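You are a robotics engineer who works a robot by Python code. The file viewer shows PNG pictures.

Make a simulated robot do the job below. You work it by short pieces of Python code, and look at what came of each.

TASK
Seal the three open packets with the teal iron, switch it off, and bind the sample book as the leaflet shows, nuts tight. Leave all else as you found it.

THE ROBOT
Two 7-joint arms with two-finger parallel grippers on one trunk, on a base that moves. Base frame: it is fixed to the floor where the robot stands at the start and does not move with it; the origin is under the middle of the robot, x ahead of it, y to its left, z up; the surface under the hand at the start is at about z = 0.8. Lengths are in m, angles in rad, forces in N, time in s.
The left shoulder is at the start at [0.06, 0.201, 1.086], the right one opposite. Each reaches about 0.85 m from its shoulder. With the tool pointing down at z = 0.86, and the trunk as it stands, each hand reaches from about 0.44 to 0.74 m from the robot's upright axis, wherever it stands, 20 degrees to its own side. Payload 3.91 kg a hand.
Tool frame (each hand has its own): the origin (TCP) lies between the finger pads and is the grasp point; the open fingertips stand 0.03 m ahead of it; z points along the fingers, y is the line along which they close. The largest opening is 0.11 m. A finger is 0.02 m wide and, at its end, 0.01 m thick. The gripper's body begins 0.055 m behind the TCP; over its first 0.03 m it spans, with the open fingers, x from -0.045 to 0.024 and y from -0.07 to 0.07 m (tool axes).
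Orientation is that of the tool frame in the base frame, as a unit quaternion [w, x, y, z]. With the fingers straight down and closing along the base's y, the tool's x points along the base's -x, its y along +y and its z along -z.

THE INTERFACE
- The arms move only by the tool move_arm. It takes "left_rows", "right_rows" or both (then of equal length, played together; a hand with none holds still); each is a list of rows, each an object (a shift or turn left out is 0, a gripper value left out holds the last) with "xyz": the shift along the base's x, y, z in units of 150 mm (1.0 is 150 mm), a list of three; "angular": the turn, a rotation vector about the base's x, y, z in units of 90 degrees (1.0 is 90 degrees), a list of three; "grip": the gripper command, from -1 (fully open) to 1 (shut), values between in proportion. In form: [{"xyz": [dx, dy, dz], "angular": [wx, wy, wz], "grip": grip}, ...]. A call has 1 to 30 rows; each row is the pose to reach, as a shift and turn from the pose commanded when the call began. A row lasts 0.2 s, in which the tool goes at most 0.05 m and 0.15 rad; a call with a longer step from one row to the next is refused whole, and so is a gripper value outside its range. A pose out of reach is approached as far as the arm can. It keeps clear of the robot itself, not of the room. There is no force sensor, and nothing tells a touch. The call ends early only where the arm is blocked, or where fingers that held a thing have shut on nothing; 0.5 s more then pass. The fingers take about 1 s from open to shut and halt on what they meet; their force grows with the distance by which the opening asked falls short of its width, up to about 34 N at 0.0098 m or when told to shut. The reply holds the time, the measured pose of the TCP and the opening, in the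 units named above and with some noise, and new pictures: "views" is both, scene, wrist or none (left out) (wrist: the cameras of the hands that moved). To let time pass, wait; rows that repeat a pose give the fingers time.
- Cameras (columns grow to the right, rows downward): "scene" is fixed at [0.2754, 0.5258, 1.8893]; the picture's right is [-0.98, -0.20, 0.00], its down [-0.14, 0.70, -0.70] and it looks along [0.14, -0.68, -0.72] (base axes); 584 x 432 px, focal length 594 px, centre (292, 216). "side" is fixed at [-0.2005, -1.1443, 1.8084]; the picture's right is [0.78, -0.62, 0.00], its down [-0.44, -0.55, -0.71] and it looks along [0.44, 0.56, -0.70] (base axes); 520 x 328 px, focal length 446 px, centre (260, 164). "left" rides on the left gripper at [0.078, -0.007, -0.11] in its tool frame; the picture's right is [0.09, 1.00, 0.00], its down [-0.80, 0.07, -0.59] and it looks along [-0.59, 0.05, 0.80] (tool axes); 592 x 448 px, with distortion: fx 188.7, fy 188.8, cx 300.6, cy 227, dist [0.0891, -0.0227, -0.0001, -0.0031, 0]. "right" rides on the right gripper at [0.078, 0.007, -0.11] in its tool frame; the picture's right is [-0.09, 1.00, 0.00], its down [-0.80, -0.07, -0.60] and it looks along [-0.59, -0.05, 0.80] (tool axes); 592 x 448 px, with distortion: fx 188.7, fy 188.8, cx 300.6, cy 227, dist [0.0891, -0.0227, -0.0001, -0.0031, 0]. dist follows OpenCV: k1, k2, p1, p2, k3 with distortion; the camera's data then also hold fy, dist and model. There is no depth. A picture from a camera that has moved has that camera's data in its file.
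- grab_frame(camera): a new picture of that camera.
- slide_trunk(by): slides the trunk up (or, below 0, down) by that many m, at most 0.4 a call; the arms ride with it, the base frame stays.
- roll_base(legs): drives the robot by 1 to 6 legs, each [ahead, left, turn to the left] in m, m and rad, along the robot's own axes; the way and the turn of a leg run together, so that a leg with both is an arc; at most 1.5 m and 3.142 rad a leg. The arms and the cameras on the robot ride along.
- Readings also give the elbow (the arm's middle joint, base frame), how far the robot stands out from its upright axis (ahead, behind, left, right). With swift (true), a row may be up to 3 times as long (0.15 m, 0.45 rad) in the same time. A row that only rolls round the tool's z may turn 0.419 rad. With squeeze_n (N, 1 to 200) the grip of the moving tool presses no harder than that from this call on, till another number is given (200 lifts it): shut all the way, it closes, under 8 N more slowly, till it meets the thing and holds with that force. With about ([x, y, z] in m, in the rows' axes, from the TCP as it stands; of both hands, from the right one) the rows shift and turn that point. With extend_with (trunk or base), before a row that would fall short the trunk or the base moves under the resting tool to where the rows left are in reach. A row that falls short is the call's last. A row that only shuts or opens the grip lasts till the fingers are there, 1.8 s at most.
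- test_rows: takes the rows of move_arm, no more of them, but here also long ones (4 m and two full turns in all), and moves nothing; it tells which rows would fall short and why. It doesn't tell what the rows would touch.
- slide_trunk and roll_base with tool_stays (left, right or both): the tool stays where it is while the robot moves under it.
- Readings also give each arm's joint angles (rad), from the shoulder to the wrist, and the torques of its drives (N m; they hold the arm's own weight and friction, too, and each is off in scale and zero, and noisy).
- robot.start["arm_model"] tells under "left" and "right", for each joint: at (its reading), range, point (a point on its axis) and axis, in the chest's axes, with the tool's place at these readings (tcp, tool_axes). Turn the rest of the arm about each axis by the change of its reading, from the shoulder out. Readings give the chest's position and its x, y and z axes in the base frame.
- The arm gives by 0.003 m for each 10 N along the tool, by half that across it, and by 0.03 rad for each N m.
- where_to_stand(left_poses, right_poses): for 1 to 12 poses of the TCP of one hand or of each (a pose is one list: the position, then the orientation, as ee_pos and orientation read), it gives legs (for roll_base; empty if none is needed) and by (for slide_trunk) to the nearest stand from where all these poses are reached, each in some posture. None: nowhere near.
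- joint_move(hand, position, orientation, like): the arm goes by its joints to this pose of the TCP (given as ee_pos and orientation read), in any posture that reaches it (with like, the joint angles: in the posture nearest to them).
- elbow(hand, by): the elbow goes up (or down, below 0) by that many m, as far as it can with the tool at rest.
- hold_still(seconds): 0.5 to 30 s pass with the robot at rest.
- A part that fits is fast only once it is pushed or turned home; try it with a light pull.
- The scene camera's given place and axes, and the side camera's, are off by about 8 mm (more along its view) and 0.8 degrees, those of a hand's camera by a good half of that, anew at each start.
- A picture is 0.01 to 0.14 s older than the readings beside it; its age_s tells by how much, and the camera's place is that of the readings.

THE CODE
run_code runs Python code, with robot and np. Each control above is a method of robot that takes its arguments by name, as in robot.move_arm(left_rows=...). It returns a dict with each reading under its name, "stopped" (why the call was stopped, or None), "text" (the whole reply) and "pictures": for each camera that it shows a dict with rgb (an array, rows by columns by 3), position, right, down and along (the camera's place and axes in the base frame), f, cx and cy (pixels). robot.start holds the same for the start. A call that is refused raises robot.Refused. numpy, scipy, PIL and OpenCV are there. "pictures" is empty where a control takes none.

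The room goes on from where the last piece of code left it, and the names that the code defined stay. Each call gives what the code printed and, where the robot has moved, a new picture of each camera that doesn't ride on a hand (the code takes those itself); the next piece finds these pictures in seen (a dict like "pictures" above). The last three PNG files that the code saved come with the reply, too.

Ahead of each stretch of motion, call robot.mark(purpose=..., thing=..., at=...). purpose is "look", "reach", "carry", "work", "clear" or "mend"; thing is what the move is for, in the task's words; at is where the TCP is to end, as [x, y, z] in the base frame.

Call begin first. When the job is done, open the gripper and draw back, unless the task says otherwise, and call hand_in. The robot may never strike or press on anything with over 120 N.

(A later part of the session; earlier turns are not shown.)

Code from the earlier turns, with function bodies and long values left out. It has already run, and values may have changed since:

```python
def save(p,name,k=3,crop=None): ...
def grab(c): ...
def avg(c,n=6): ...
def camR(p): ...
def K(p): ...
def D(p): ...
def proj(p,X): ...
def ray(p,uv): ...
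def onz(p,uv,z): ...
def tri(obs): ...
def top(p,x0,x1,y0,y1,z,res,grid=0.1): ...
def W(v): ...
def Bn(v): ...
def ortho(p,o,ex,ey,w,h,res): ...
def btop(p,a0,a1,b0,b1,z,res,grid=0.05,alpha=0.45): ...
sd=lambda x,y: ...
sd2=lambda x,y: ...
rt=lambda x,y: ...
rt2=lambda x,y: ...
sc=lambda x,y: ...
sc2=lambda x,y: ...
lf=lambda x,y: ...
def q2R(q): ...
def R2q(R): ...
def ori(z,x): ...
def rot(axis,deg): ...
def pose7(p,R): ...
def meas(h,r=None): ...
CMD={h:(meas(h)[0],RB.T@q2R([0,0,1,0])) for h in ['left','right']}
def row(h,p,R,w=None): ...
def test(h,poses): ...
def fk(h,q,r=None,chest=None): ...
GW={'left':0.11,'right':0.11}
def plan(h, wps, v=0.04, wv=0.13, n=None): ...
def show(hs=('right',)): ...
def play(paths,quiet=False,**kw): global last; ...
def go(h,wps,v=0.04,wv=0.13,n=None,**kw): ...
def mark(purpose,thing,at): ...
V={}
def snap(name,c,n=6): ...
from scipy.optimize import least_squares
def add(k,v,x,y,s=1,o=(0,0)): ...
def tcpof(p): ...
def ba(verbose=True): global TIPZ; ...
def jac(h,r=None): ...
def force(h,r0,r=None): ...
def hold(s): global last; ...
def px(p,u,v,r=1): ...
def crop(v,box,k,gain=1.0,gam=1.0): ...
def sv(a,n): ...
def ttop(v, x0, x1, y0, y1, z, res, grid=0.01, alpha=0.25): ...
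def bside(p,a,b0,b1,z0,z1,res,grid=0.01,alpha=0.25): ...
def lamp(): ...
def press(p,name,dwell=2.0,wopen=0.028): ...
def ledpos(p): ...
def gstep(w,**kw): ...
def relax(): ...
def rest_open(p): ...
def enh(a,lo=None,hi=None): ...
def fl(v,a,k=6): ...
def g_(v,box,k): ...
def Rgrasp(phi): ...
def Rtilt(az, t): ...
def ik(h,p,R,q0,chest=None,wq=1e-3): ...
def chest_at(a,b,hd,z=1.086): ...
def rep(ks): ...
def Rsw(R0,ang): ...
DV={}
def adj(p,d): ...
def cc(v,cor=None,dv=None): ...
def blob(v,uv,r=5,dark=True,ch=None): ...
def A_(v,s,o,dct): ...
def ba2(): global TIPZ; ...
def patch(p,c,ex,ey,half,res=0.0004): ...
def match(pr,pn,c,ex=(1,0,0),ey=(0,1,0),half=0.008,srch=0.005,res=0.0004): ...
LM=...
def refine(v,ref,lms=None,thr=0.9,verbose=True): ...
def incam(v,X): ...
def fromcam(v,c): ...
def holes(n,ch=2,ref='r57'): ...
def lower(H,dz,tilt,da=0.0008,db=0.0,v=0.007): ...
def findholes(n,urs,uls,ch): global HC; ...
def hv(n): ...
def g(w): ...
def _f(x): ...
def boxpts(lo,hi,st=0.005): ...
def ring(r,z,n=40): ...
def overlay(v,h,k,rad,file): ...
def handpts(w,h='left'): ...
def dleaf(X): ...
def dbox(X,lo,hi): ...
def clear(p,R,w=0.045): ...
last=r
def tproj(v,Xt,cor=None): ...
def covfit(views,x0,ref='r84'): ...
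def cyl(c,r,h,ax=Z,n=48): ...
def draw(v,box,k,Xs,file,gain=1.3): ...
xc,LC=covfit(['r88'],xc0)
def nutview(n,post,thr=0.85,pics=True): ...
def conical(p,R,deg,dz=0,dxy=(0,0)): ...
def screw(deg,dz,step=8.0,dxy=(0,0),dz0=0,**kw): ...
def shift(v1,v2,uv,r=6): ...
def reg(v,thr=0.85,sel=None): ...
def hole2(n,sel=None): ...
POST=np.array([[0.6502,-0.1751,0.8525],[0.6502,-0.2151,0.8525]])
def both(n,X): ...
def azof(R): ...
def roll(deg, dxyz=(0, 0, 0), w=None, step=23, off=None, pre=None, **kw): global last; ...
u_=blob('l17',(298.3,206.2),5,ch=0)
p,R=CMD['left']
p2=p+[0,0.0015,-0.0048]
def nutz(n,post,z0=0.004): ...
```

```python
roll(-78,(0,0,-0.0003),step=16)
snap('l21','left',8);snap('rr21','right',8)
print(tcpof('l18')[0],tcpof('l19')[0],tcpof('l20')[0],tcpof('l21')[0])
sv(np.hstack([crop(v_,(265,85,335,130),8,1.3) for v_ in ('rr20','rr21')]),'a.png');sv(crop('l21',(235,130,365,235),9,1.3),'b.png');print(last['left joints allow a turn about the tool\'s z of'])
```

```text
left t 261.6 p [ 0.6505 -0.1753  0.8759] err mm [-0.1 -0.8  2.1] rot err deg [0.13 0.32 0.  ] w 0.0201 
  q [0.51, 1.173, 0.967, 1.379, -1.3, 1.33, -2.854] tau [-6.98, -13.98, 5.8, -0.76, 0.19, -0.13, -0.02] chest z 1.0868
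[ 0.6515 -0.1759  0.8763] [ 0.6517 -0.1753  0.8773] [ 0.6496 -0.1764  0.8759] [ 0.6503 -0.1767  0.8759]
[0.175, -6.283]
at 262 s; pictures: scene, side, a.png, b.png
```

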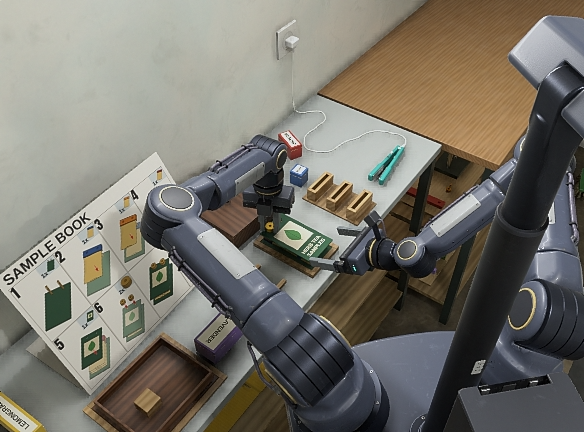

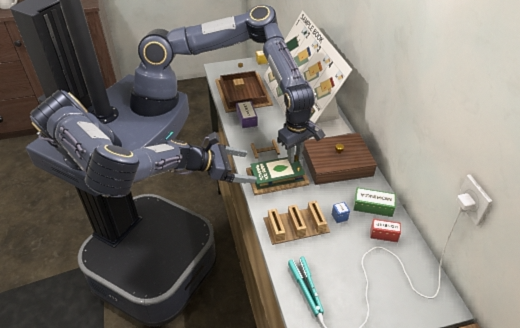

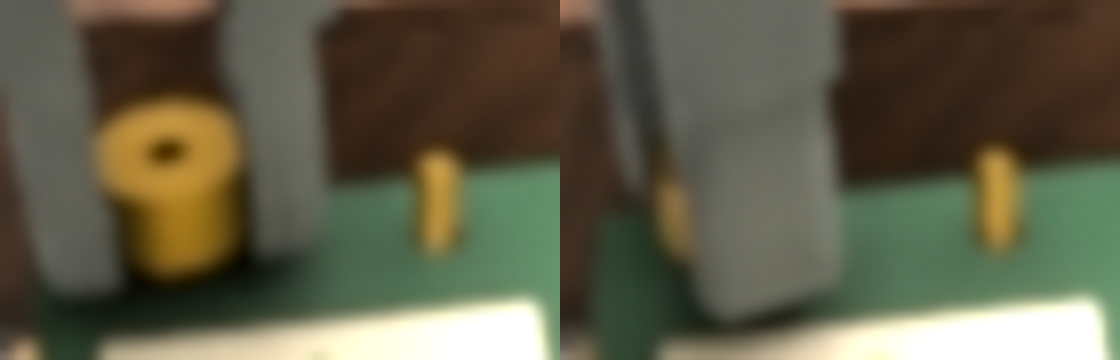

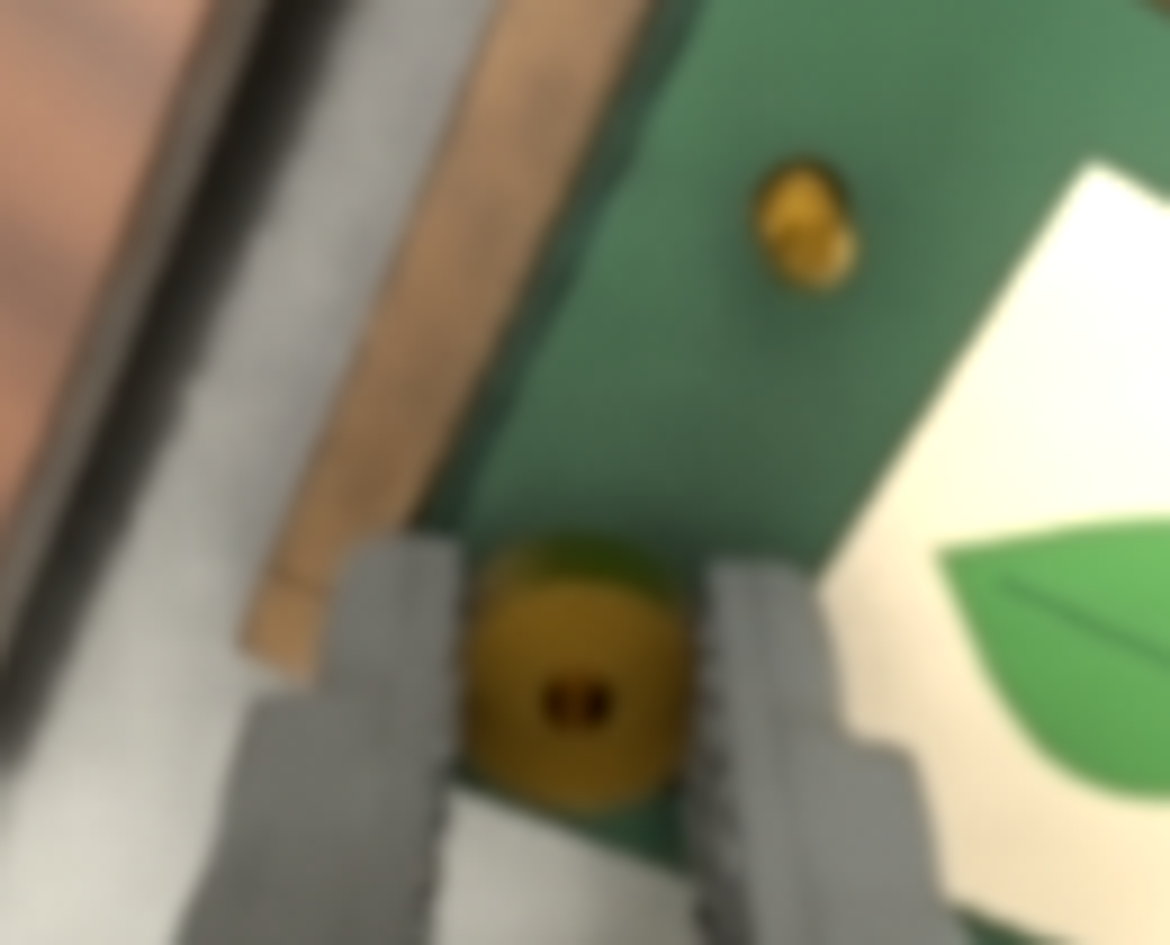

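```python
for nm,u_ in {'post-':(320,106),'box r':(348,82),'jig nl':(260,236),'jig nr':(363,231),'leaf':(305,130),'cov nl':(266,210),'cov nr':(353,205),'cov fr':(339,106),'back nl':(271,223),'back nr':(351,219),'rack':(410,121)}.items():
    print(nm,[tuple(map(float,shift('rr17',v_,u_))) for v_ in ('rr18','rr19','rr20','rr21')])
sv(np.vstack([np.hstack([crop(v_,(255,195,370,240),5,1.8) for v_ in pr_]) for pr_ in (('rr15','rr17'),('rr18','rr19'),('rr20','rr21'))]),'a.png')
sv(np.vstack([np.hstack([crop(v_,(278,184,320,226),9,2.0) for v_ in pr_]) for pr_ in (('l5','l17','l18'),('l19','l20','l21'))]),'b.png')
snap('scene96','scene',12);snap('side96','side',12)
sv(np.hstack([crop('scene96',(255,212,290,247),16,1.3),crop('r90',(0,12,35,47),16,1.0)]),'c.png')
```

```text
post- [(-0.375, 0.375), (-1.0, 0.125), (-0.5, 0.5), (-0.75, 0.375)]
box r [(0.0, 0.0), (0.0, 0.0), (0.125, 0.375), (-0.125, 0.0)]
jig nl [(0.125, 0.125), (-0.125, -0.625), (0.25, 0.125), (-0.125, 0.0)]
jig nr [(0.0, 0.0), (-0.125, 0.125), (0.125, 0.0), (-0.125, 0.0)]
leaf [(-0.25, 0.125), (-0.875, 0.25), (-0.5, 0.5), (-0.625, 0.25)]
cov nl [(-0.125, 0.375), (0.0, 0.75), (0.0, 0.25), (-0.25, 0.125)]
cov nr [(0.0, 0.25), (-0.125, -0.125), (0.25, 0.125), (-0.125, 0.125)]
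cov fr [(-0.125, 0.125), (-0.375, -0.25), (-0.25, 0.125), (-0.375, 0.0)]
back nl [(0.0, -0.125), (-0.125, -0.25), (0.5, -0.125), (0.125, -0.25)]
back nr [(0.0, 0.0), (-0.125, 0.0), (0.125, 0.0), (-0.25, -0.125)]
rack [(0.0, 0.0), (0.0, 0.0), (0.125, 0.125), (0.0, -0.125)]
at 262 s; pictures: a.png, b.png, c.png
```

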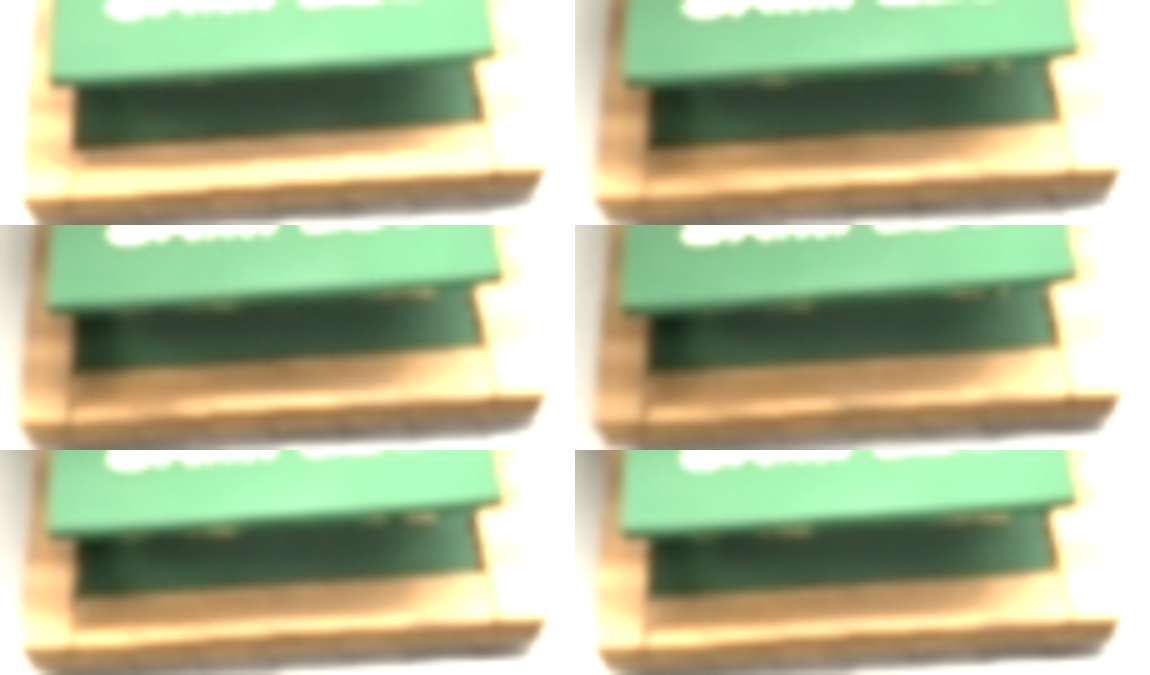

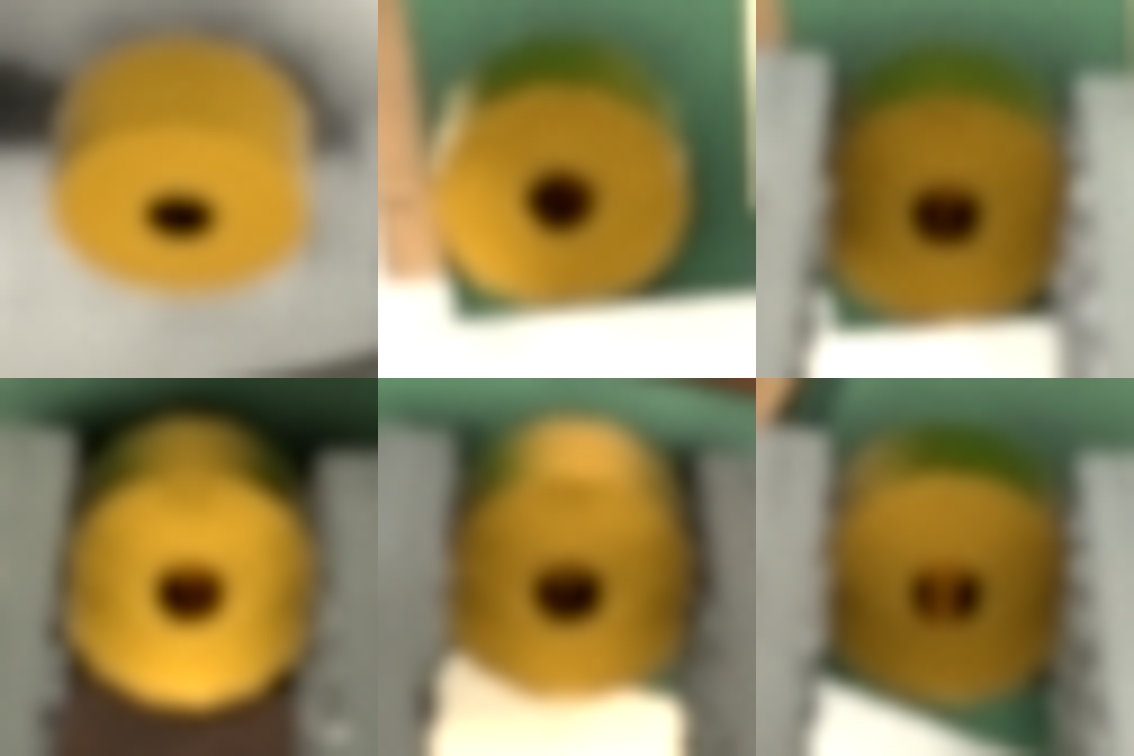

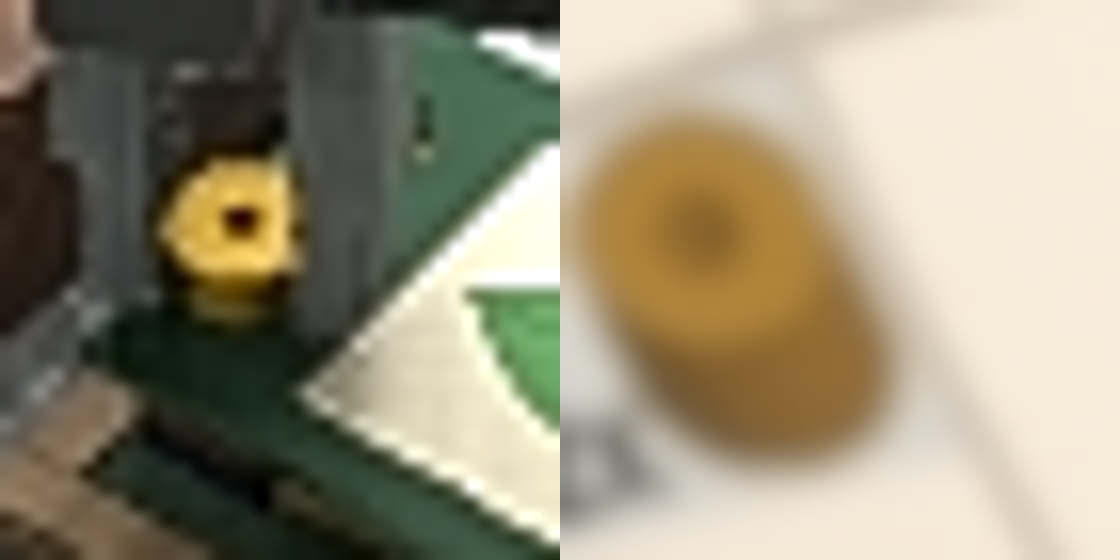

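```python
p,R=CMD['left'];pushed=last
play({'left':[(p+[0,0,0.002],R,0),(p+[0,0,0.004],R,0)]})
print(force('left',pushed))
snap('l22','left',8);snap('rr22','right',8);print(tcpof('l22')[0])
for nm,u_ in {'post-':(320,106),'box r':(348,82),'jig nl':(260,236),'leaf':(305,130),'cov nl':(266,210),'cov fr':(339,106),'lab fl':(278,128),'finger':(284,123)}.items():
    print(nm,tuple(map(float,shift('rr21','rr22',u_))))
print('left cam',[tuple(map(float,shift('l21','l22',u_))) for u_ in ((324,155),(339,191),(262,201),(299,208))])
sv(np.hstack([crop(v_,(255,85,350,140),6,1.3) for v_ in ('rr21','rr22')]),'a.png')
```

```text
left t 262.3 p [ 0.6486 -0.1744  0.8776] err mm [-2.1  0.1 -0.2] rot err deg [-0.11  0.04 -0.16] w 0.0201 
  q [0.511, 1.164, 0.967, 1.391, -1.3, 1.325, -2.848] tau [-6.16, -17.71, 7.32, -1.13, 0.33, 0.38, 0.07] chest z 1.0867
[0.1 4.7 8.5]
[ 0.6491 -0.1754  0.8776]
post- (-0.375, -1.625)
box r (0.0, -0.125)
jig nl (0.0, 0.0)
leaf (-0.5, -1.0)
cov nl (-0.375, 0.125)
cov fr (0.0, -1.625)
lab fl (-0.875, -0.875)
finger (-1.0, -0.875)
left cam [(-0.125, -0.125), (0.0, -0.125), (0.0, -1.375), (0.0, 0.25)]
at 262 s; pictures: scene, side, a.png
```

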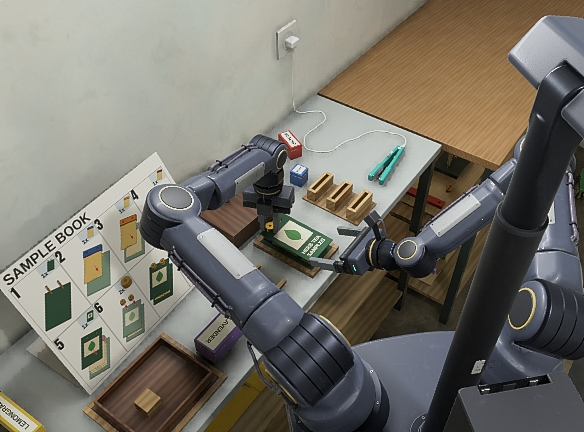

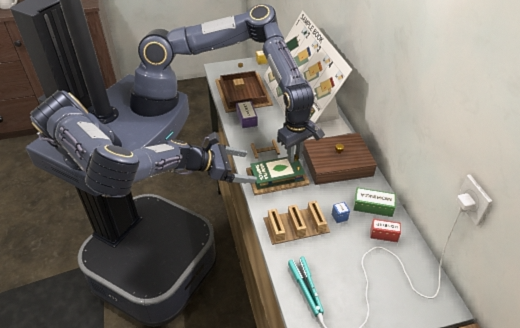

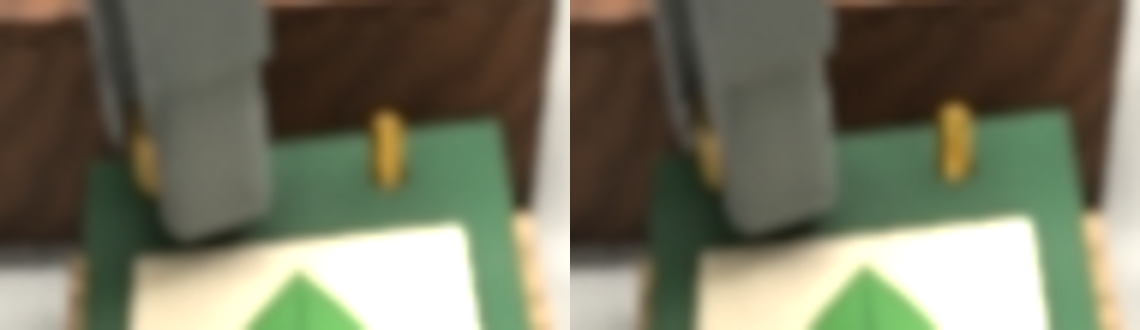

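```python
def rewind(zc,w=0.034,deg=None):
    p,R=CMD['left'];p2=np.array([p[0],p[1],zc])
    play({'left':([(p2,R,GW['left'])] if abs(zc-p[2])>0.0005 else [])+[(p2,R,w)]},quiet=True)
    roll(deg or 328)
    p,R=CMD['left'];play({'left':[(p,R,0.0)]},quiet=True)
SN=[22]
def stroke(segs,dzper=-0.001,pre=None,thr=0.15):
    for i,s_ in enumerate(segs):
        r=roll(-s_,(0,0,dzper*s_/360+(pre if (i==0 and pre) else 0)),step=17)
        SN[0]+=1;n=str(SN[0]);snap('l'+n,'left',6);snap('rr'+n,'right',6)
        sh=shift('rr17','rr'+n,(353,205));t7=r['left_joint torques'][6]
        print('   view',n,'az',round(azof(CMD['left'][1])),'tau7',t7,last['left_joint torques'][6],'cover shift',tuple(map(float,sh)),'tcp z',round(tcpof('l'+n)[0][2],4))
        if abs(t7)>thr or abs(sh[0])>2 or r['stopped']: return True
    return False
rewind(0.8753)
tight=stroke([80,170,78],pre=-0.001)
for n in ('23','24'):
    if 'rr'+n in V: nutz(n,POST[0])
sv(np.hstack([crop(v_,(265,85,335,130),8,1.3) for v_ in ('rr20','rr%d'%min(SN[0],24))]),'a.png')
```

```text
left t 266.8 p [ 0.6487 -0.1759  0.8767] err mm [-1.9 -1.4  1.4] rot err deg [ 0.41 -0.03  0.28] w 0.0344 
  q [0.108, 0.935, 0.215, 1.381, -0.663, 0.96, 2.611] tau [-6.54, -15.85, 3.85, -3.54, -0.11, -0.07, -0.03] chest z 1.0866
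left t 269.2 p [ 0.6493 -0.1769  0.876 ] err mm [-1.4 -2.4  1.9] rot err deg [ 0.07 -0.34 -0.17] w 0.0202 
  q [0.267, 0.981, 0.478, 1.389, -0.902, 1.049, 1.337] tau [-4.72, -16.07, 3.64, -2.17, -0.16, 0.38, -0.02] chest z 1.0874
   view 23 az 180 tau7 -0.02 -0.02 cover shift (-0.5, -0.125) tcp z 0.8774
left t 271.6 p [ 0.6513 -0.1754  0.8747] err mm [ 0.7 -0.9  1.1] rot err deg [ 0.    0.   -0.27] w 0.0202 
  q [0.463, 1.117, 0.859, 1.381, -1.215, 1.258, -1.515] tau [-5.98, -14.06, 5.12, -0.23, 0.39, 0.45, -0.06] chest z 1.0869
   view 24 az 10 tau7 -0.06 -0.06 cover shift (-0.125, 0.25) tcp z 0.8761
left t 273.1 p [ 0.6504 -0.1763  0.8753] err mm [-0.2 -1.8  1.9] rot err deg [-0.4  -0.08 -0.16] w 0.0202 
  q [0.515, 1.178, 0.979, 1.386, -1.318, 1.33, -2.848] tau [-4.69, -14.74, 4.53, -0.1, 0.36, 1.13, -0.03] chest z 1.0874
   view 25 az -68 tau7 -0.03 -0.03 cover shift (-0.5, 0.125) tcp z 0.8745
rr23 [285.2424 104.0904] b,z mm [0.41 4.47]
rr24 [285.639  104.7096] b,z mm [0.42 3.85]
at 273 s; pictures: scene, side, a.png
```

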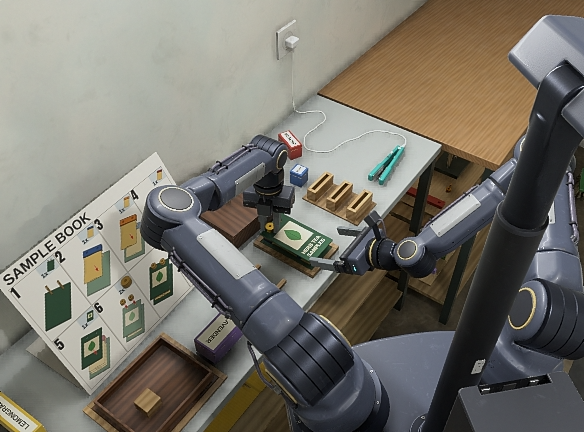

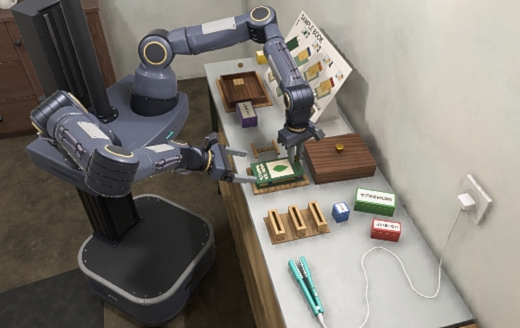

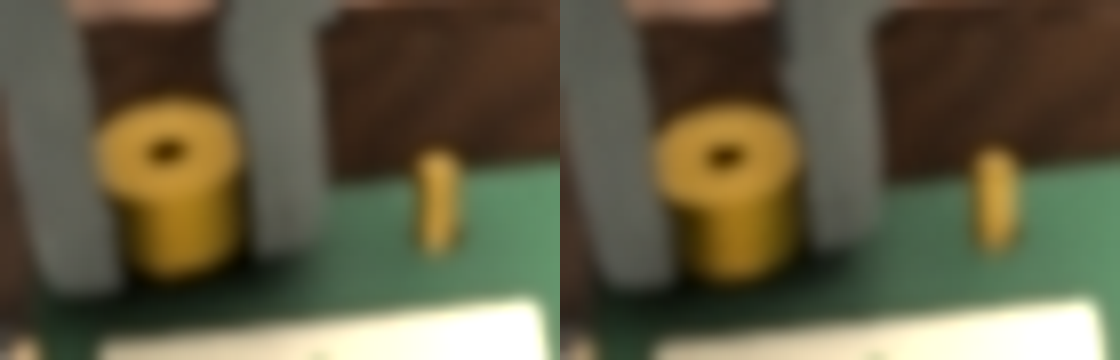

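```python
rewind(0.8755)
tight=stroke([250,78],pre=-0.001)
nutz('26',POST[0])
sv(np.hstack([crop(v_,(265,85,335,130),8,1.3) for v_ in ('rr24','rr26')]),'a.png')
```

```text
left t 277.4 p [ 0.6492 -0.1734  0.8756] err mm [-1.4  1.1  0.1] rot err deg [0.21 0.27 0.23] w 0.0344 
  q [0.133, 0.941, 0.25, 1.381, -0.691, 0.969, 2.621] tau [-6.74, -16.48, 3.4, -3.59, -0.08, -0.17, 0.01] chest z 1.0866
left t 281.5 p [ 0.6498 -0.1757  0.8756] err mm [-0.8 -1.2  1.8] rot err deg [-0.25  0.04 -0.16] w 0.0199 
  q [0.466, 1.119, 0.864, 1.382, -1.218, 1.258, -1.513] tau [-6.56, -14.96, 6.39, -0.27, 0.51, 0.24, -0.05] chest z 1.0856
   view 26 az 10 tau7 -0.05 -0.05 cover shift (-0.375, 0.25) tcp z 0.8759
left t 283.0 p [ 0.6499 -0.1765  0.8757] err mm [-0.8 -2.   2.1] rot err deg [-0.04 -0.11 -0.16] w 0.0199 
  q [0.508, 1.173, 0.967, 1.382, -1.309, 1.326, -2.85] tau [-6.2, -13.82, 5.53, 0.54, 0.79, 0.78, 0.01] chest z 1.0858
   view 27 az -68 tau7 0.01 0.01 cover shift (-0.5, -0.125) tcp z 0.8748
rr26 [285.7997 105.425 ] b,z mm [0.5  2.93]
at 283 s; pictures: scene, side, a.png
```

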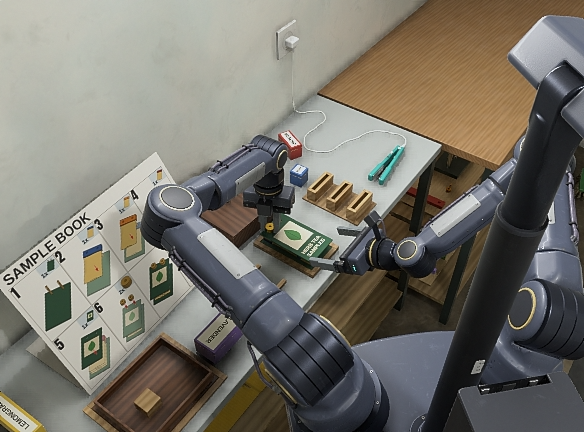

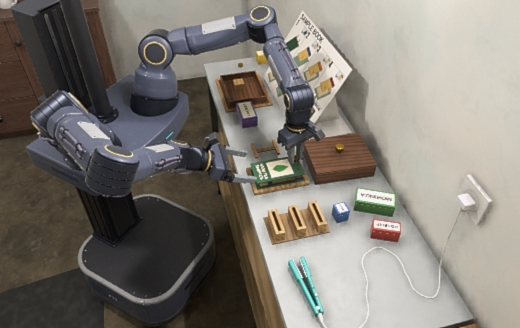

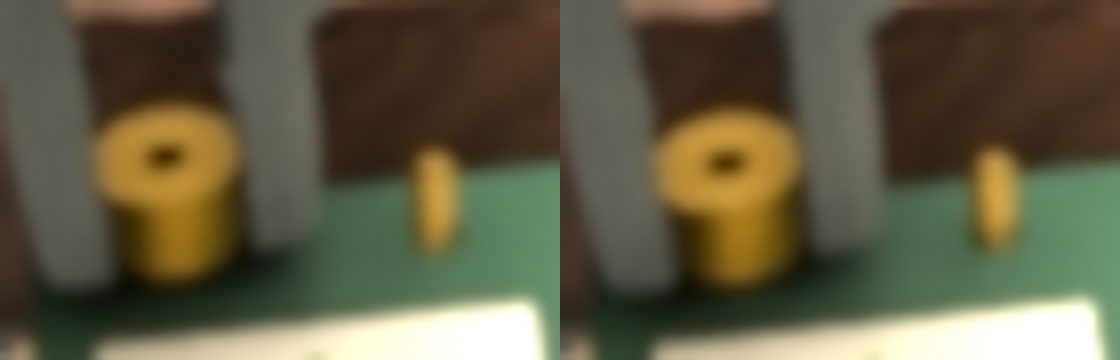

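```python
rewind(0.8745)
tight=stroke([125,125,78],pre=-0.001)
for n in range(28,SN[0]+1):
    if abs(azof(tcpof('l%d'%n)[1])-10)<20: nutz(str(n),POST[0]);sv(np.hstack([crop(v_,(265,85,335,130),8,1.3) for v_ in ('rr26','rr%d'%n)]),'a.png')
```

```text
left t 287.4 p [ 0.6505 -0.1759  0.8748] err mm [-0.2 -1.4  0.3] rot err deg [0.07 0.09 0.23] w 0.0344 
  q [0.136, 0.944, 0.255, 1.382, -0.698, 0.962, 2.628] tau [-6.91, -16.32, 3.53, -3.92, -0.09, -0.08, 0.0] chest z 1.0866
left t 290.2 p [ 0.6493 -0.1745  0.8741] err mm [-1.4  0.   0.9] rot err deg [ 0.    0.   -0.11] w 0.0204 
  q [0.347, 1.028, 0.625, 1.382, -1.023, 1.122, 0.602] tau [-7.42, -15.4, 5.87, -1.68, 0.29, -0.15, -0.1] chest z 1.0865
   view 28 az 135 tau7 -0.1 -0.1 cover shift (-0.375, -0.75) tcp z 0.875
left t 292.2 p [ 0.6486 -0.1748  0.8742] err mm [-2.1 -0.3  1.4] rot err deg [-0.43  0.23 -0.27] w 0.0214 
  q [0.476, 1.129, 0.883, 1.389, -1.232, 1.264, -1.504] tau [-5.01, -15.24, 5.27, -1.35, 0.14, 0.69, 0.0] chest z 1.0873
   view 29 az 10 tau7 0.0 0.0 cover shift (-0.375, -0.875) tcp z 0.8743
left t 293.7 p [ 0.65   -0.1733  0.873 ] err mm [-0.7  1.2  0.4] rot err deg [0.26 0.02 0.16] w 0.0216 
  q [0.511, 1.178, 0.972, 1.384, -1.312, 1.333, -2.843] tau [-6.98, -15.33, 6.58, -0.1, 0.29, -0.24, -0.18] chest z 1.0871
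   view 30 az -68 tau7 -0.18 -0.18 cover shift (0.0, -0.625) tcp z 0.8745
rr29 [285.7976 105.8778] b,z mm [0.56 2.41]
at 294 s; pictures: scene, side, a.png
```

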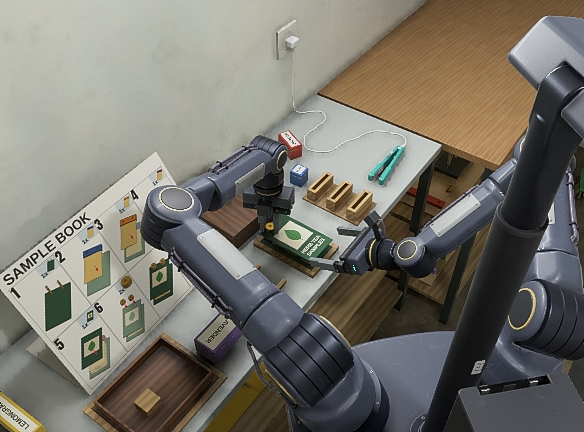

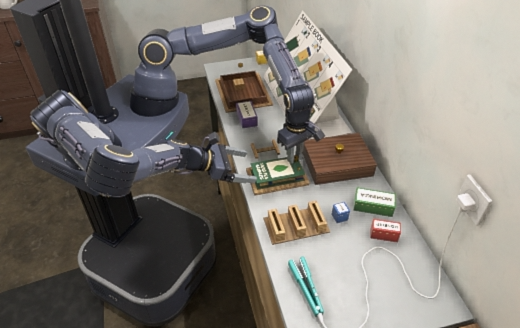

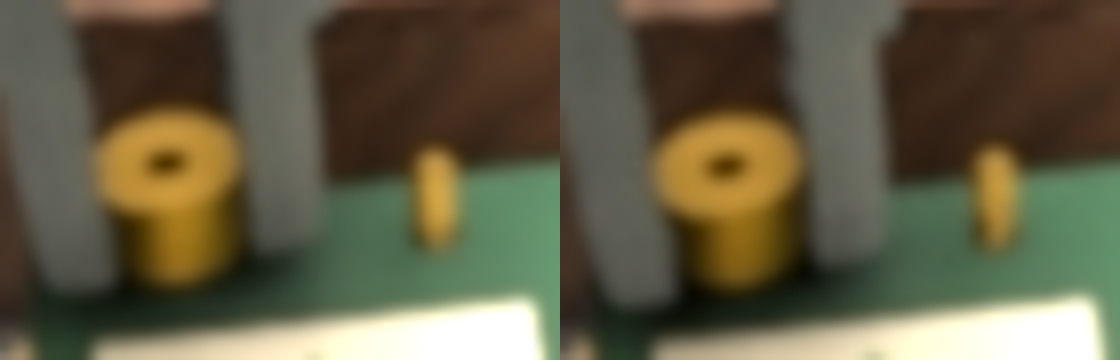

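```python
p,R=CMD['left'];pcmd1=p.copy();print(pcmd1)
mark('clear','brass nut',p+[0,0,0.04])
play({'left':[(p,R,0.04)]})
snap('l31','left',6)
N2=np.array([0.6195,0.4605,0.8147]);RN2=Rtilt(95,0)
mark('reach','second brass nut',N2+[0,0,0.021])
w2=[(p+[0,0,0.03],Rtilt(-62,0),0.04),((0.61,-0.05,0.94),Rtilt(-25,0),0.042),((0.60,0.30,0.94),Rtilt(60,0),0.042),((0.617,0.445,0.915),Rtilt(92,0),0.042),(N2+[0,0,0.055],RN2,0.042)]
P_=plan('left',w2,v=0.04,wv=0.25);print(len(P_),min(clear(x[0],x[1])[1] for x in P_))
r=test('left',[x[:2] for x in P_])
if 'every row' in r['text']:
    play({'left':P_})
    snap('l32','left',8);snap('rr32','right',12);snap('scene97','scene',8);snap('side97','side',8)
    nutz('32',POST[0],0.002)
    sv(crop('rr32',(250,75,375,245),6,1.2),'a.png');save(V['l32'],'b.png',2)
    uM=blob('l32',proj(cc('l32'),W(N2)),4,ch=0)
    X,e=tri([(cc('l32'),uM),(cc('l1'),(313.36,195.22)),(cc('l2'),(308.21,200.97))]);print(Bn(X),e,Bn(onz(cc('l32'),uM,0.8147)),tcpof('l32')[0])
```

```text
[ 0.6506 -0.1745  0.8726]
left t 294.4 p [ 0.6476 -0.174   0.8735] err mm [-3.   0.5  0.9] rot err deg [0.3  0.13 0.  ] w 0.0397 
  q [0.511, 1.18, 0.97, 1.384, -1.311, 1.333, -2.843] tau [-6.28, -16.46, 6.47, -1.45, -0.04, 0.0, 0.02] chest z 1.0871
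18 0.091
every row is in reach
Traceback (most recent call last):
  File "code140", line 11, in <module>
    play({'left':P_})
    ~~~~^^^^^^^^^^^^^
  File "code7", line 27, in play
    r=robot.move_arm(**args,**kw);last=r;LOG.append(r)
Refused: row 1 steps farther than a row can; nothing moved
at 294 s; pictures: scene, side
```

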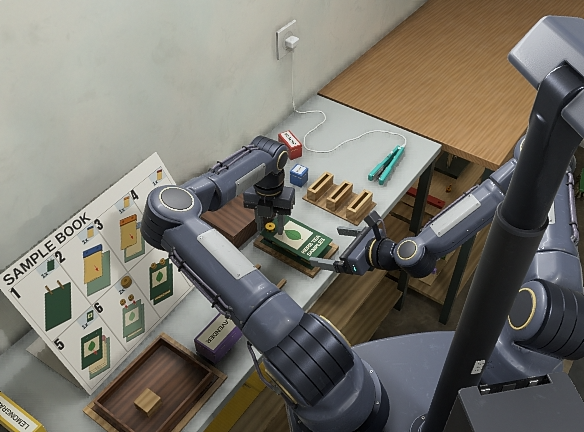

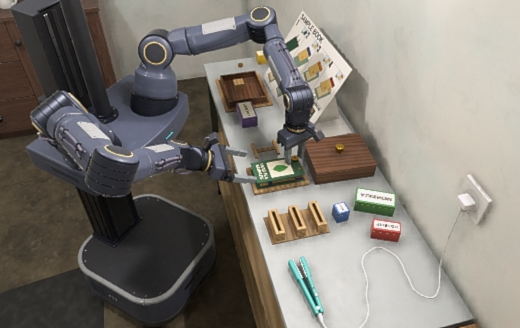

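```python
P_=plan('left',w2,v=0.038,wv=0.14);print(len(P_),min(clear(x[0],x[1])[1] for x in P_),[np.round(x[0],3).tolist() for x in P_[:3]])
play({'left':P_})
snap('l32','left',8);snap('rr32','right',12);snap('scene97','scene',8);snap('side97','side',8)
nutz('32',POST[0],0.002)
sv(crop('rr32',(250,75,375,245),6,1.2),'a.png');save(V['l32'],'b.png',2)
uM=blob('l32',proj(cc('l32'),W(N2)),4,ch=0)
X,e=tri([(cc('l32'),uM),(cc('l1'),(313.36,195.22)),(cc('l2'),(308.21,200.97))]);print(Bn(X),e,Bn(onz(cc('l32'),uM,0.8147)),tcpof('l32')[0])
```

```text
22 0.091 [[0.65, -0.174, 0.905], [0.645, -0.162, 0.919], [0.634, -0.136, 0.929]]
left t 299.3 p [0.6185 0.4609 0.8706] err mm [-1.   0.4  0.9] rot err deg [-0.35  0.08  0.08] w 0.0427 
  q [1.894, 0.482, 0.553, 1.719, -0.452, 0.698, -1.848] tau [-0.32, -14.35, 1.94, -3.13, -0.12, -0.11, 0.04] chest z 1.0864
rr32 [287.023  105.7682] b,z mm [-0.7   2.69]
[0.6201 0.4604 0.8169] [array([-0.4, -1.1]), array([-0.5,  0.3]), array([-0. ,  0.2])] [0.6208 0.4584 0.8147] [0.6182 0.4584 0.8704]
at 299 s; pictures: scene, side, a.png, b.png
```

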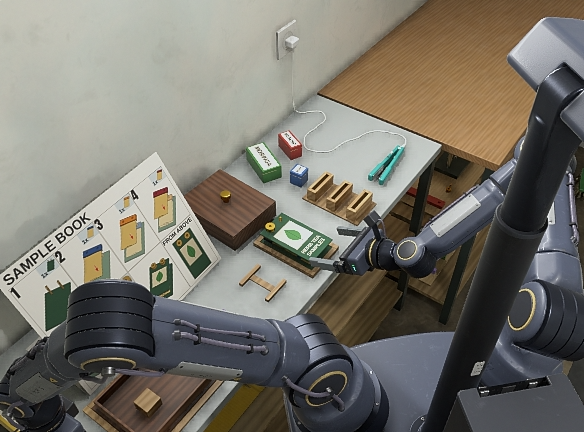

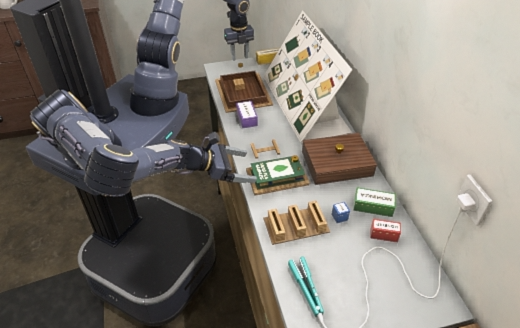

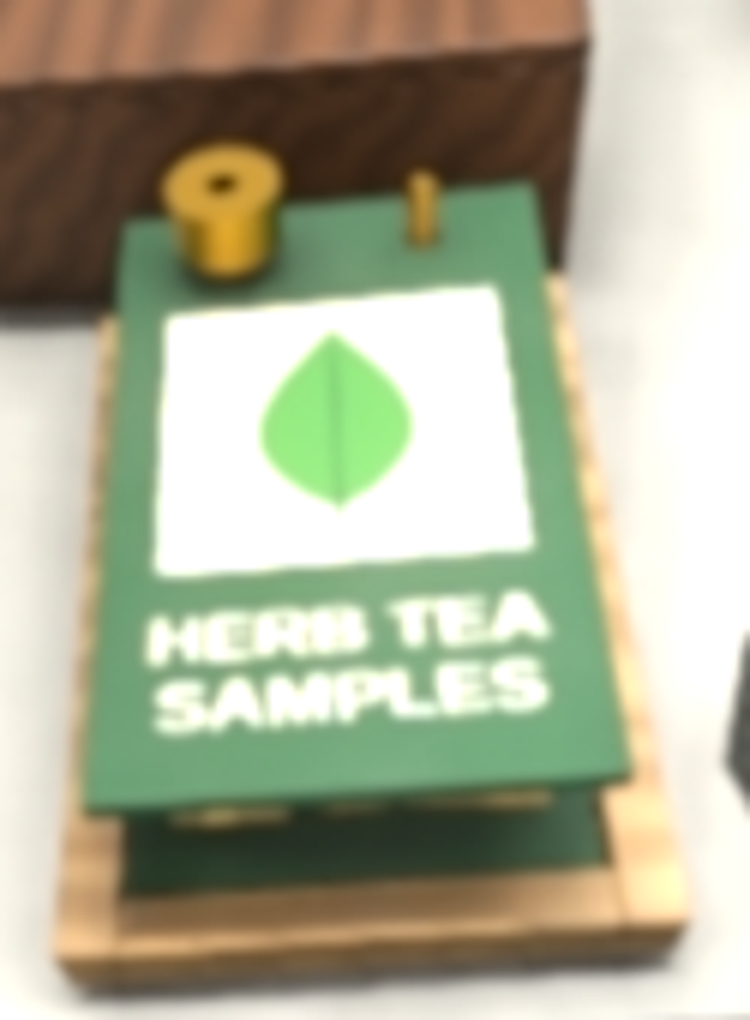

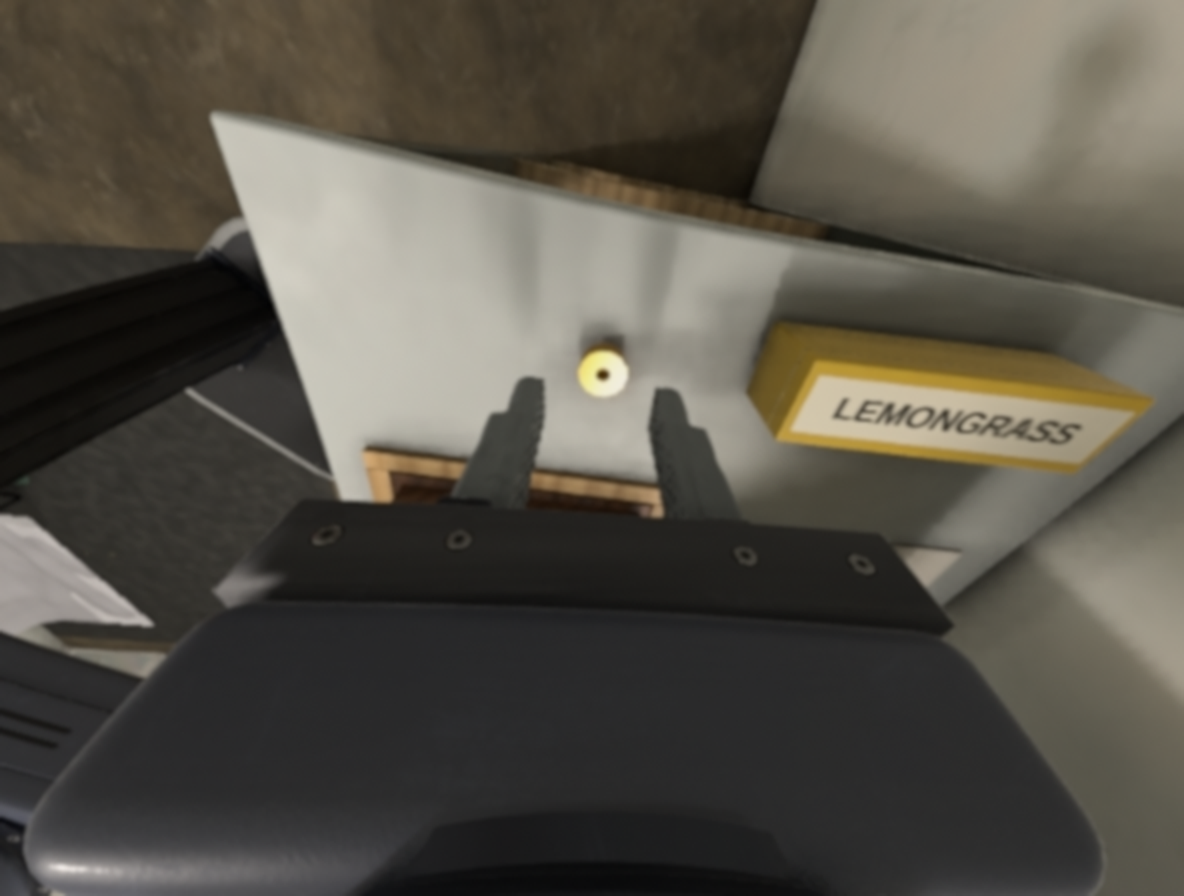

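```python
pN2=np.array([0.6217,0.4608,0.8342])
P_=plan('left',[(pN2,RN2,0.036)],v=0.013)
play({'left':P_+[(pN2,RN2,0.0)]})
snap('l33','left',8);t_,R_=tcpof('l33')
uM2=blob('l33',(299,208),5,ch=0);print(uM2,t_)
for z_ in (0.8137,0.8147,0.8157): X=Bn(onz(cc('l33'),uM2,z_));print(X,(X-t_)@R_)
NTc=incam('l33',Bn(onz(cc('l33'),uM2,0.8147)));NTt=(Bn(onz(cc('l33'),uM2,0.8147))-t_)@R_
sv(crop('l33',(255,170,345,240),12,1.0),'a.png')
refine('rr32','r89',LM[8:],thr=0.85);xc2,LC2=covfit(['rr32'],xc)
print(tuple(map(float,shift('rr15','rr32',(320,104),3))),tuple(map(float,shift('rr17','rr32',(320,108),6))),tuple(map(float,shift('rr17','rr32',(348,82),6))))
```

```text
left t 300.8 p [0.619  0.4588 0.8357] err mm [-2.7 -2.   1.5] rot err deg [-0.1   0.06  0.08] w 0.0219 
  q [1.841, 0.565, 0.497, 1.703, -0.513, 0.63, -1.801] tau [-0.15, -15.47, 2.18, -2.87, -0.05, -0.06, 0.04] chest z 1.0863
[298.8966 207.5812] [0.621  0.4596 0.8364]
[0.6218 0.4571 0.8137] [-0.0025  0.0006  0.0227]
[0.6217 0.4577 0.8147] [-0.0019  0.0006  0.0217]
[0.6216 0.4583 0.8157] [-0.0013  0.0005  0.0207]
rr32 n 8 d [-0.1 -0.8  0.5] [-0.01 -0.1   0.06] res px 0.08
['rr32'] 6 [ 0.6515 -0.196   0.8407] [ 0.24  0.08 -0.24] rms 0.21
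(0.5, 0.75) (0.25, 0.625) (0.125, 0.375)
at 301 s; pictures: scene, side, a.png
```

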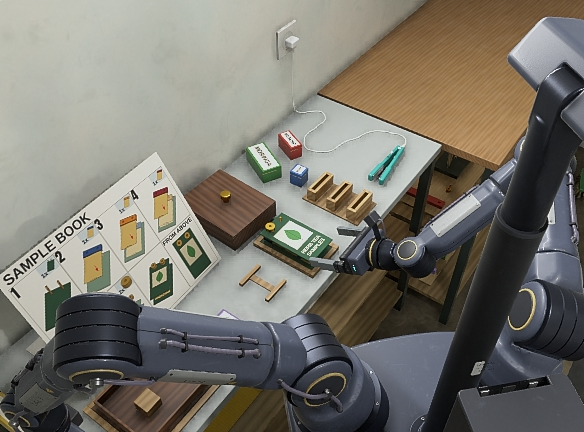

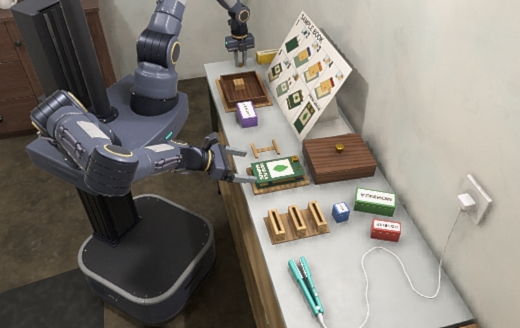

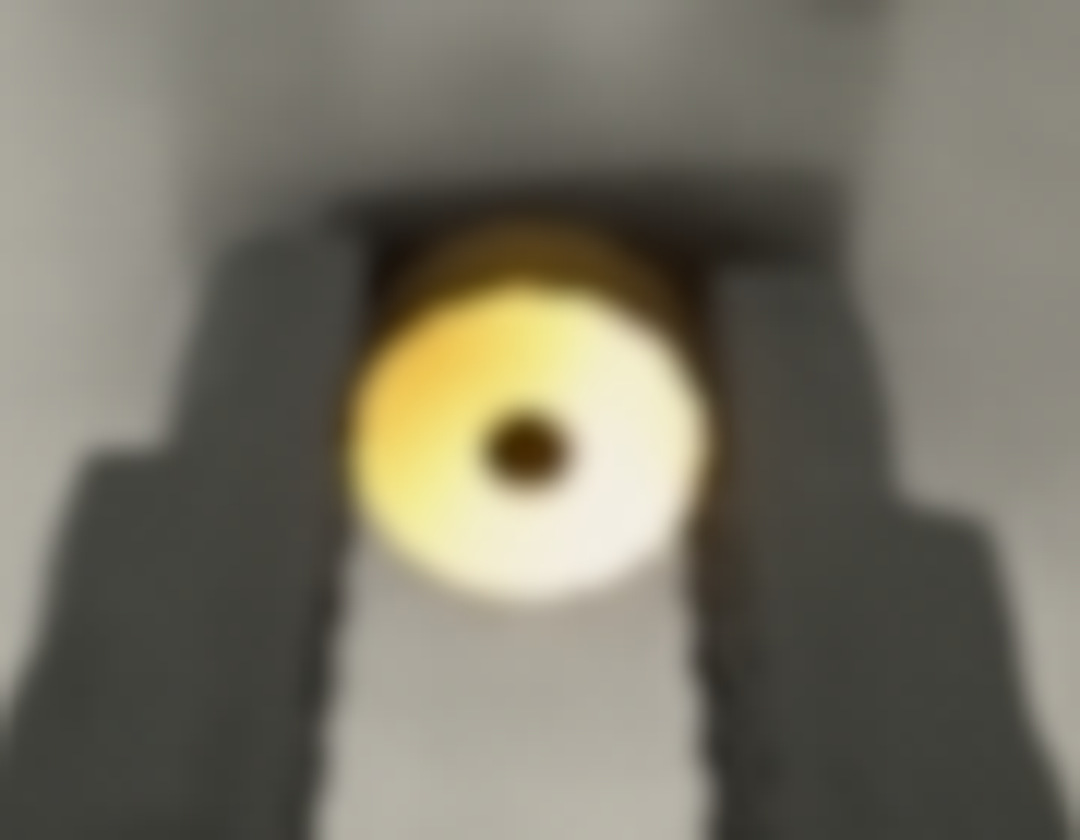

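```python
print(last['left_gripper_width'])
Rq=Rtilt(185,0);tgt=POST[1]+[0.0005,-0.0003,0.021];pq=tgt-Rq@NTt;print(pq)
w3=[(pN2+[0,0,0.03],RN2),((0.612,0.42,0.915),Rtilt(101,0)),((0.60,0.25,0.935),Rtilt(123,0)),((0.615,-0.05,0.935),Rtilt(163,0)),(pq+[-0.004,0.025,0.025],Rtilt(182,0)),(pq,Rq)]
P_=plan('left',w3,v=0.036,wv=0.14);print(len(P_),min(clear(x[0],x[1])[1] for x in P_))
r=test('left',[x[:2] for x in P_])
mark('carry','second brass nut',pq-[0,0,0.015])
play({'left':P_})
snap('l34','left',10);snap('rr34','right',10)
sv(crop('l34',(255,140,395,240),8,1.2),'a.png');sv(crop('rr34',(265,70,350,135),13,1.2),'b.png')
```

```text
0.0219
[ 0.6489 -0.2161  0.8952]
21 0.086
every row is in reach
left t 305.5 p [ 0.647  -0.2176  0.8944] err mm [-1.9 -1.5 -0.8] rot err deg [ 0.14 -0.08  0.09] w 0.0219 
  q [0.159, 1.028, 0.454, 1.236, -0.836, 1.133, 1.401] tau [-6.66, -17.59, 4.59, -3.59, -0.09, 0.0, 0.04] chest z 1.0855
at 305 s; pictures: scene, side, a.png, b.png
```

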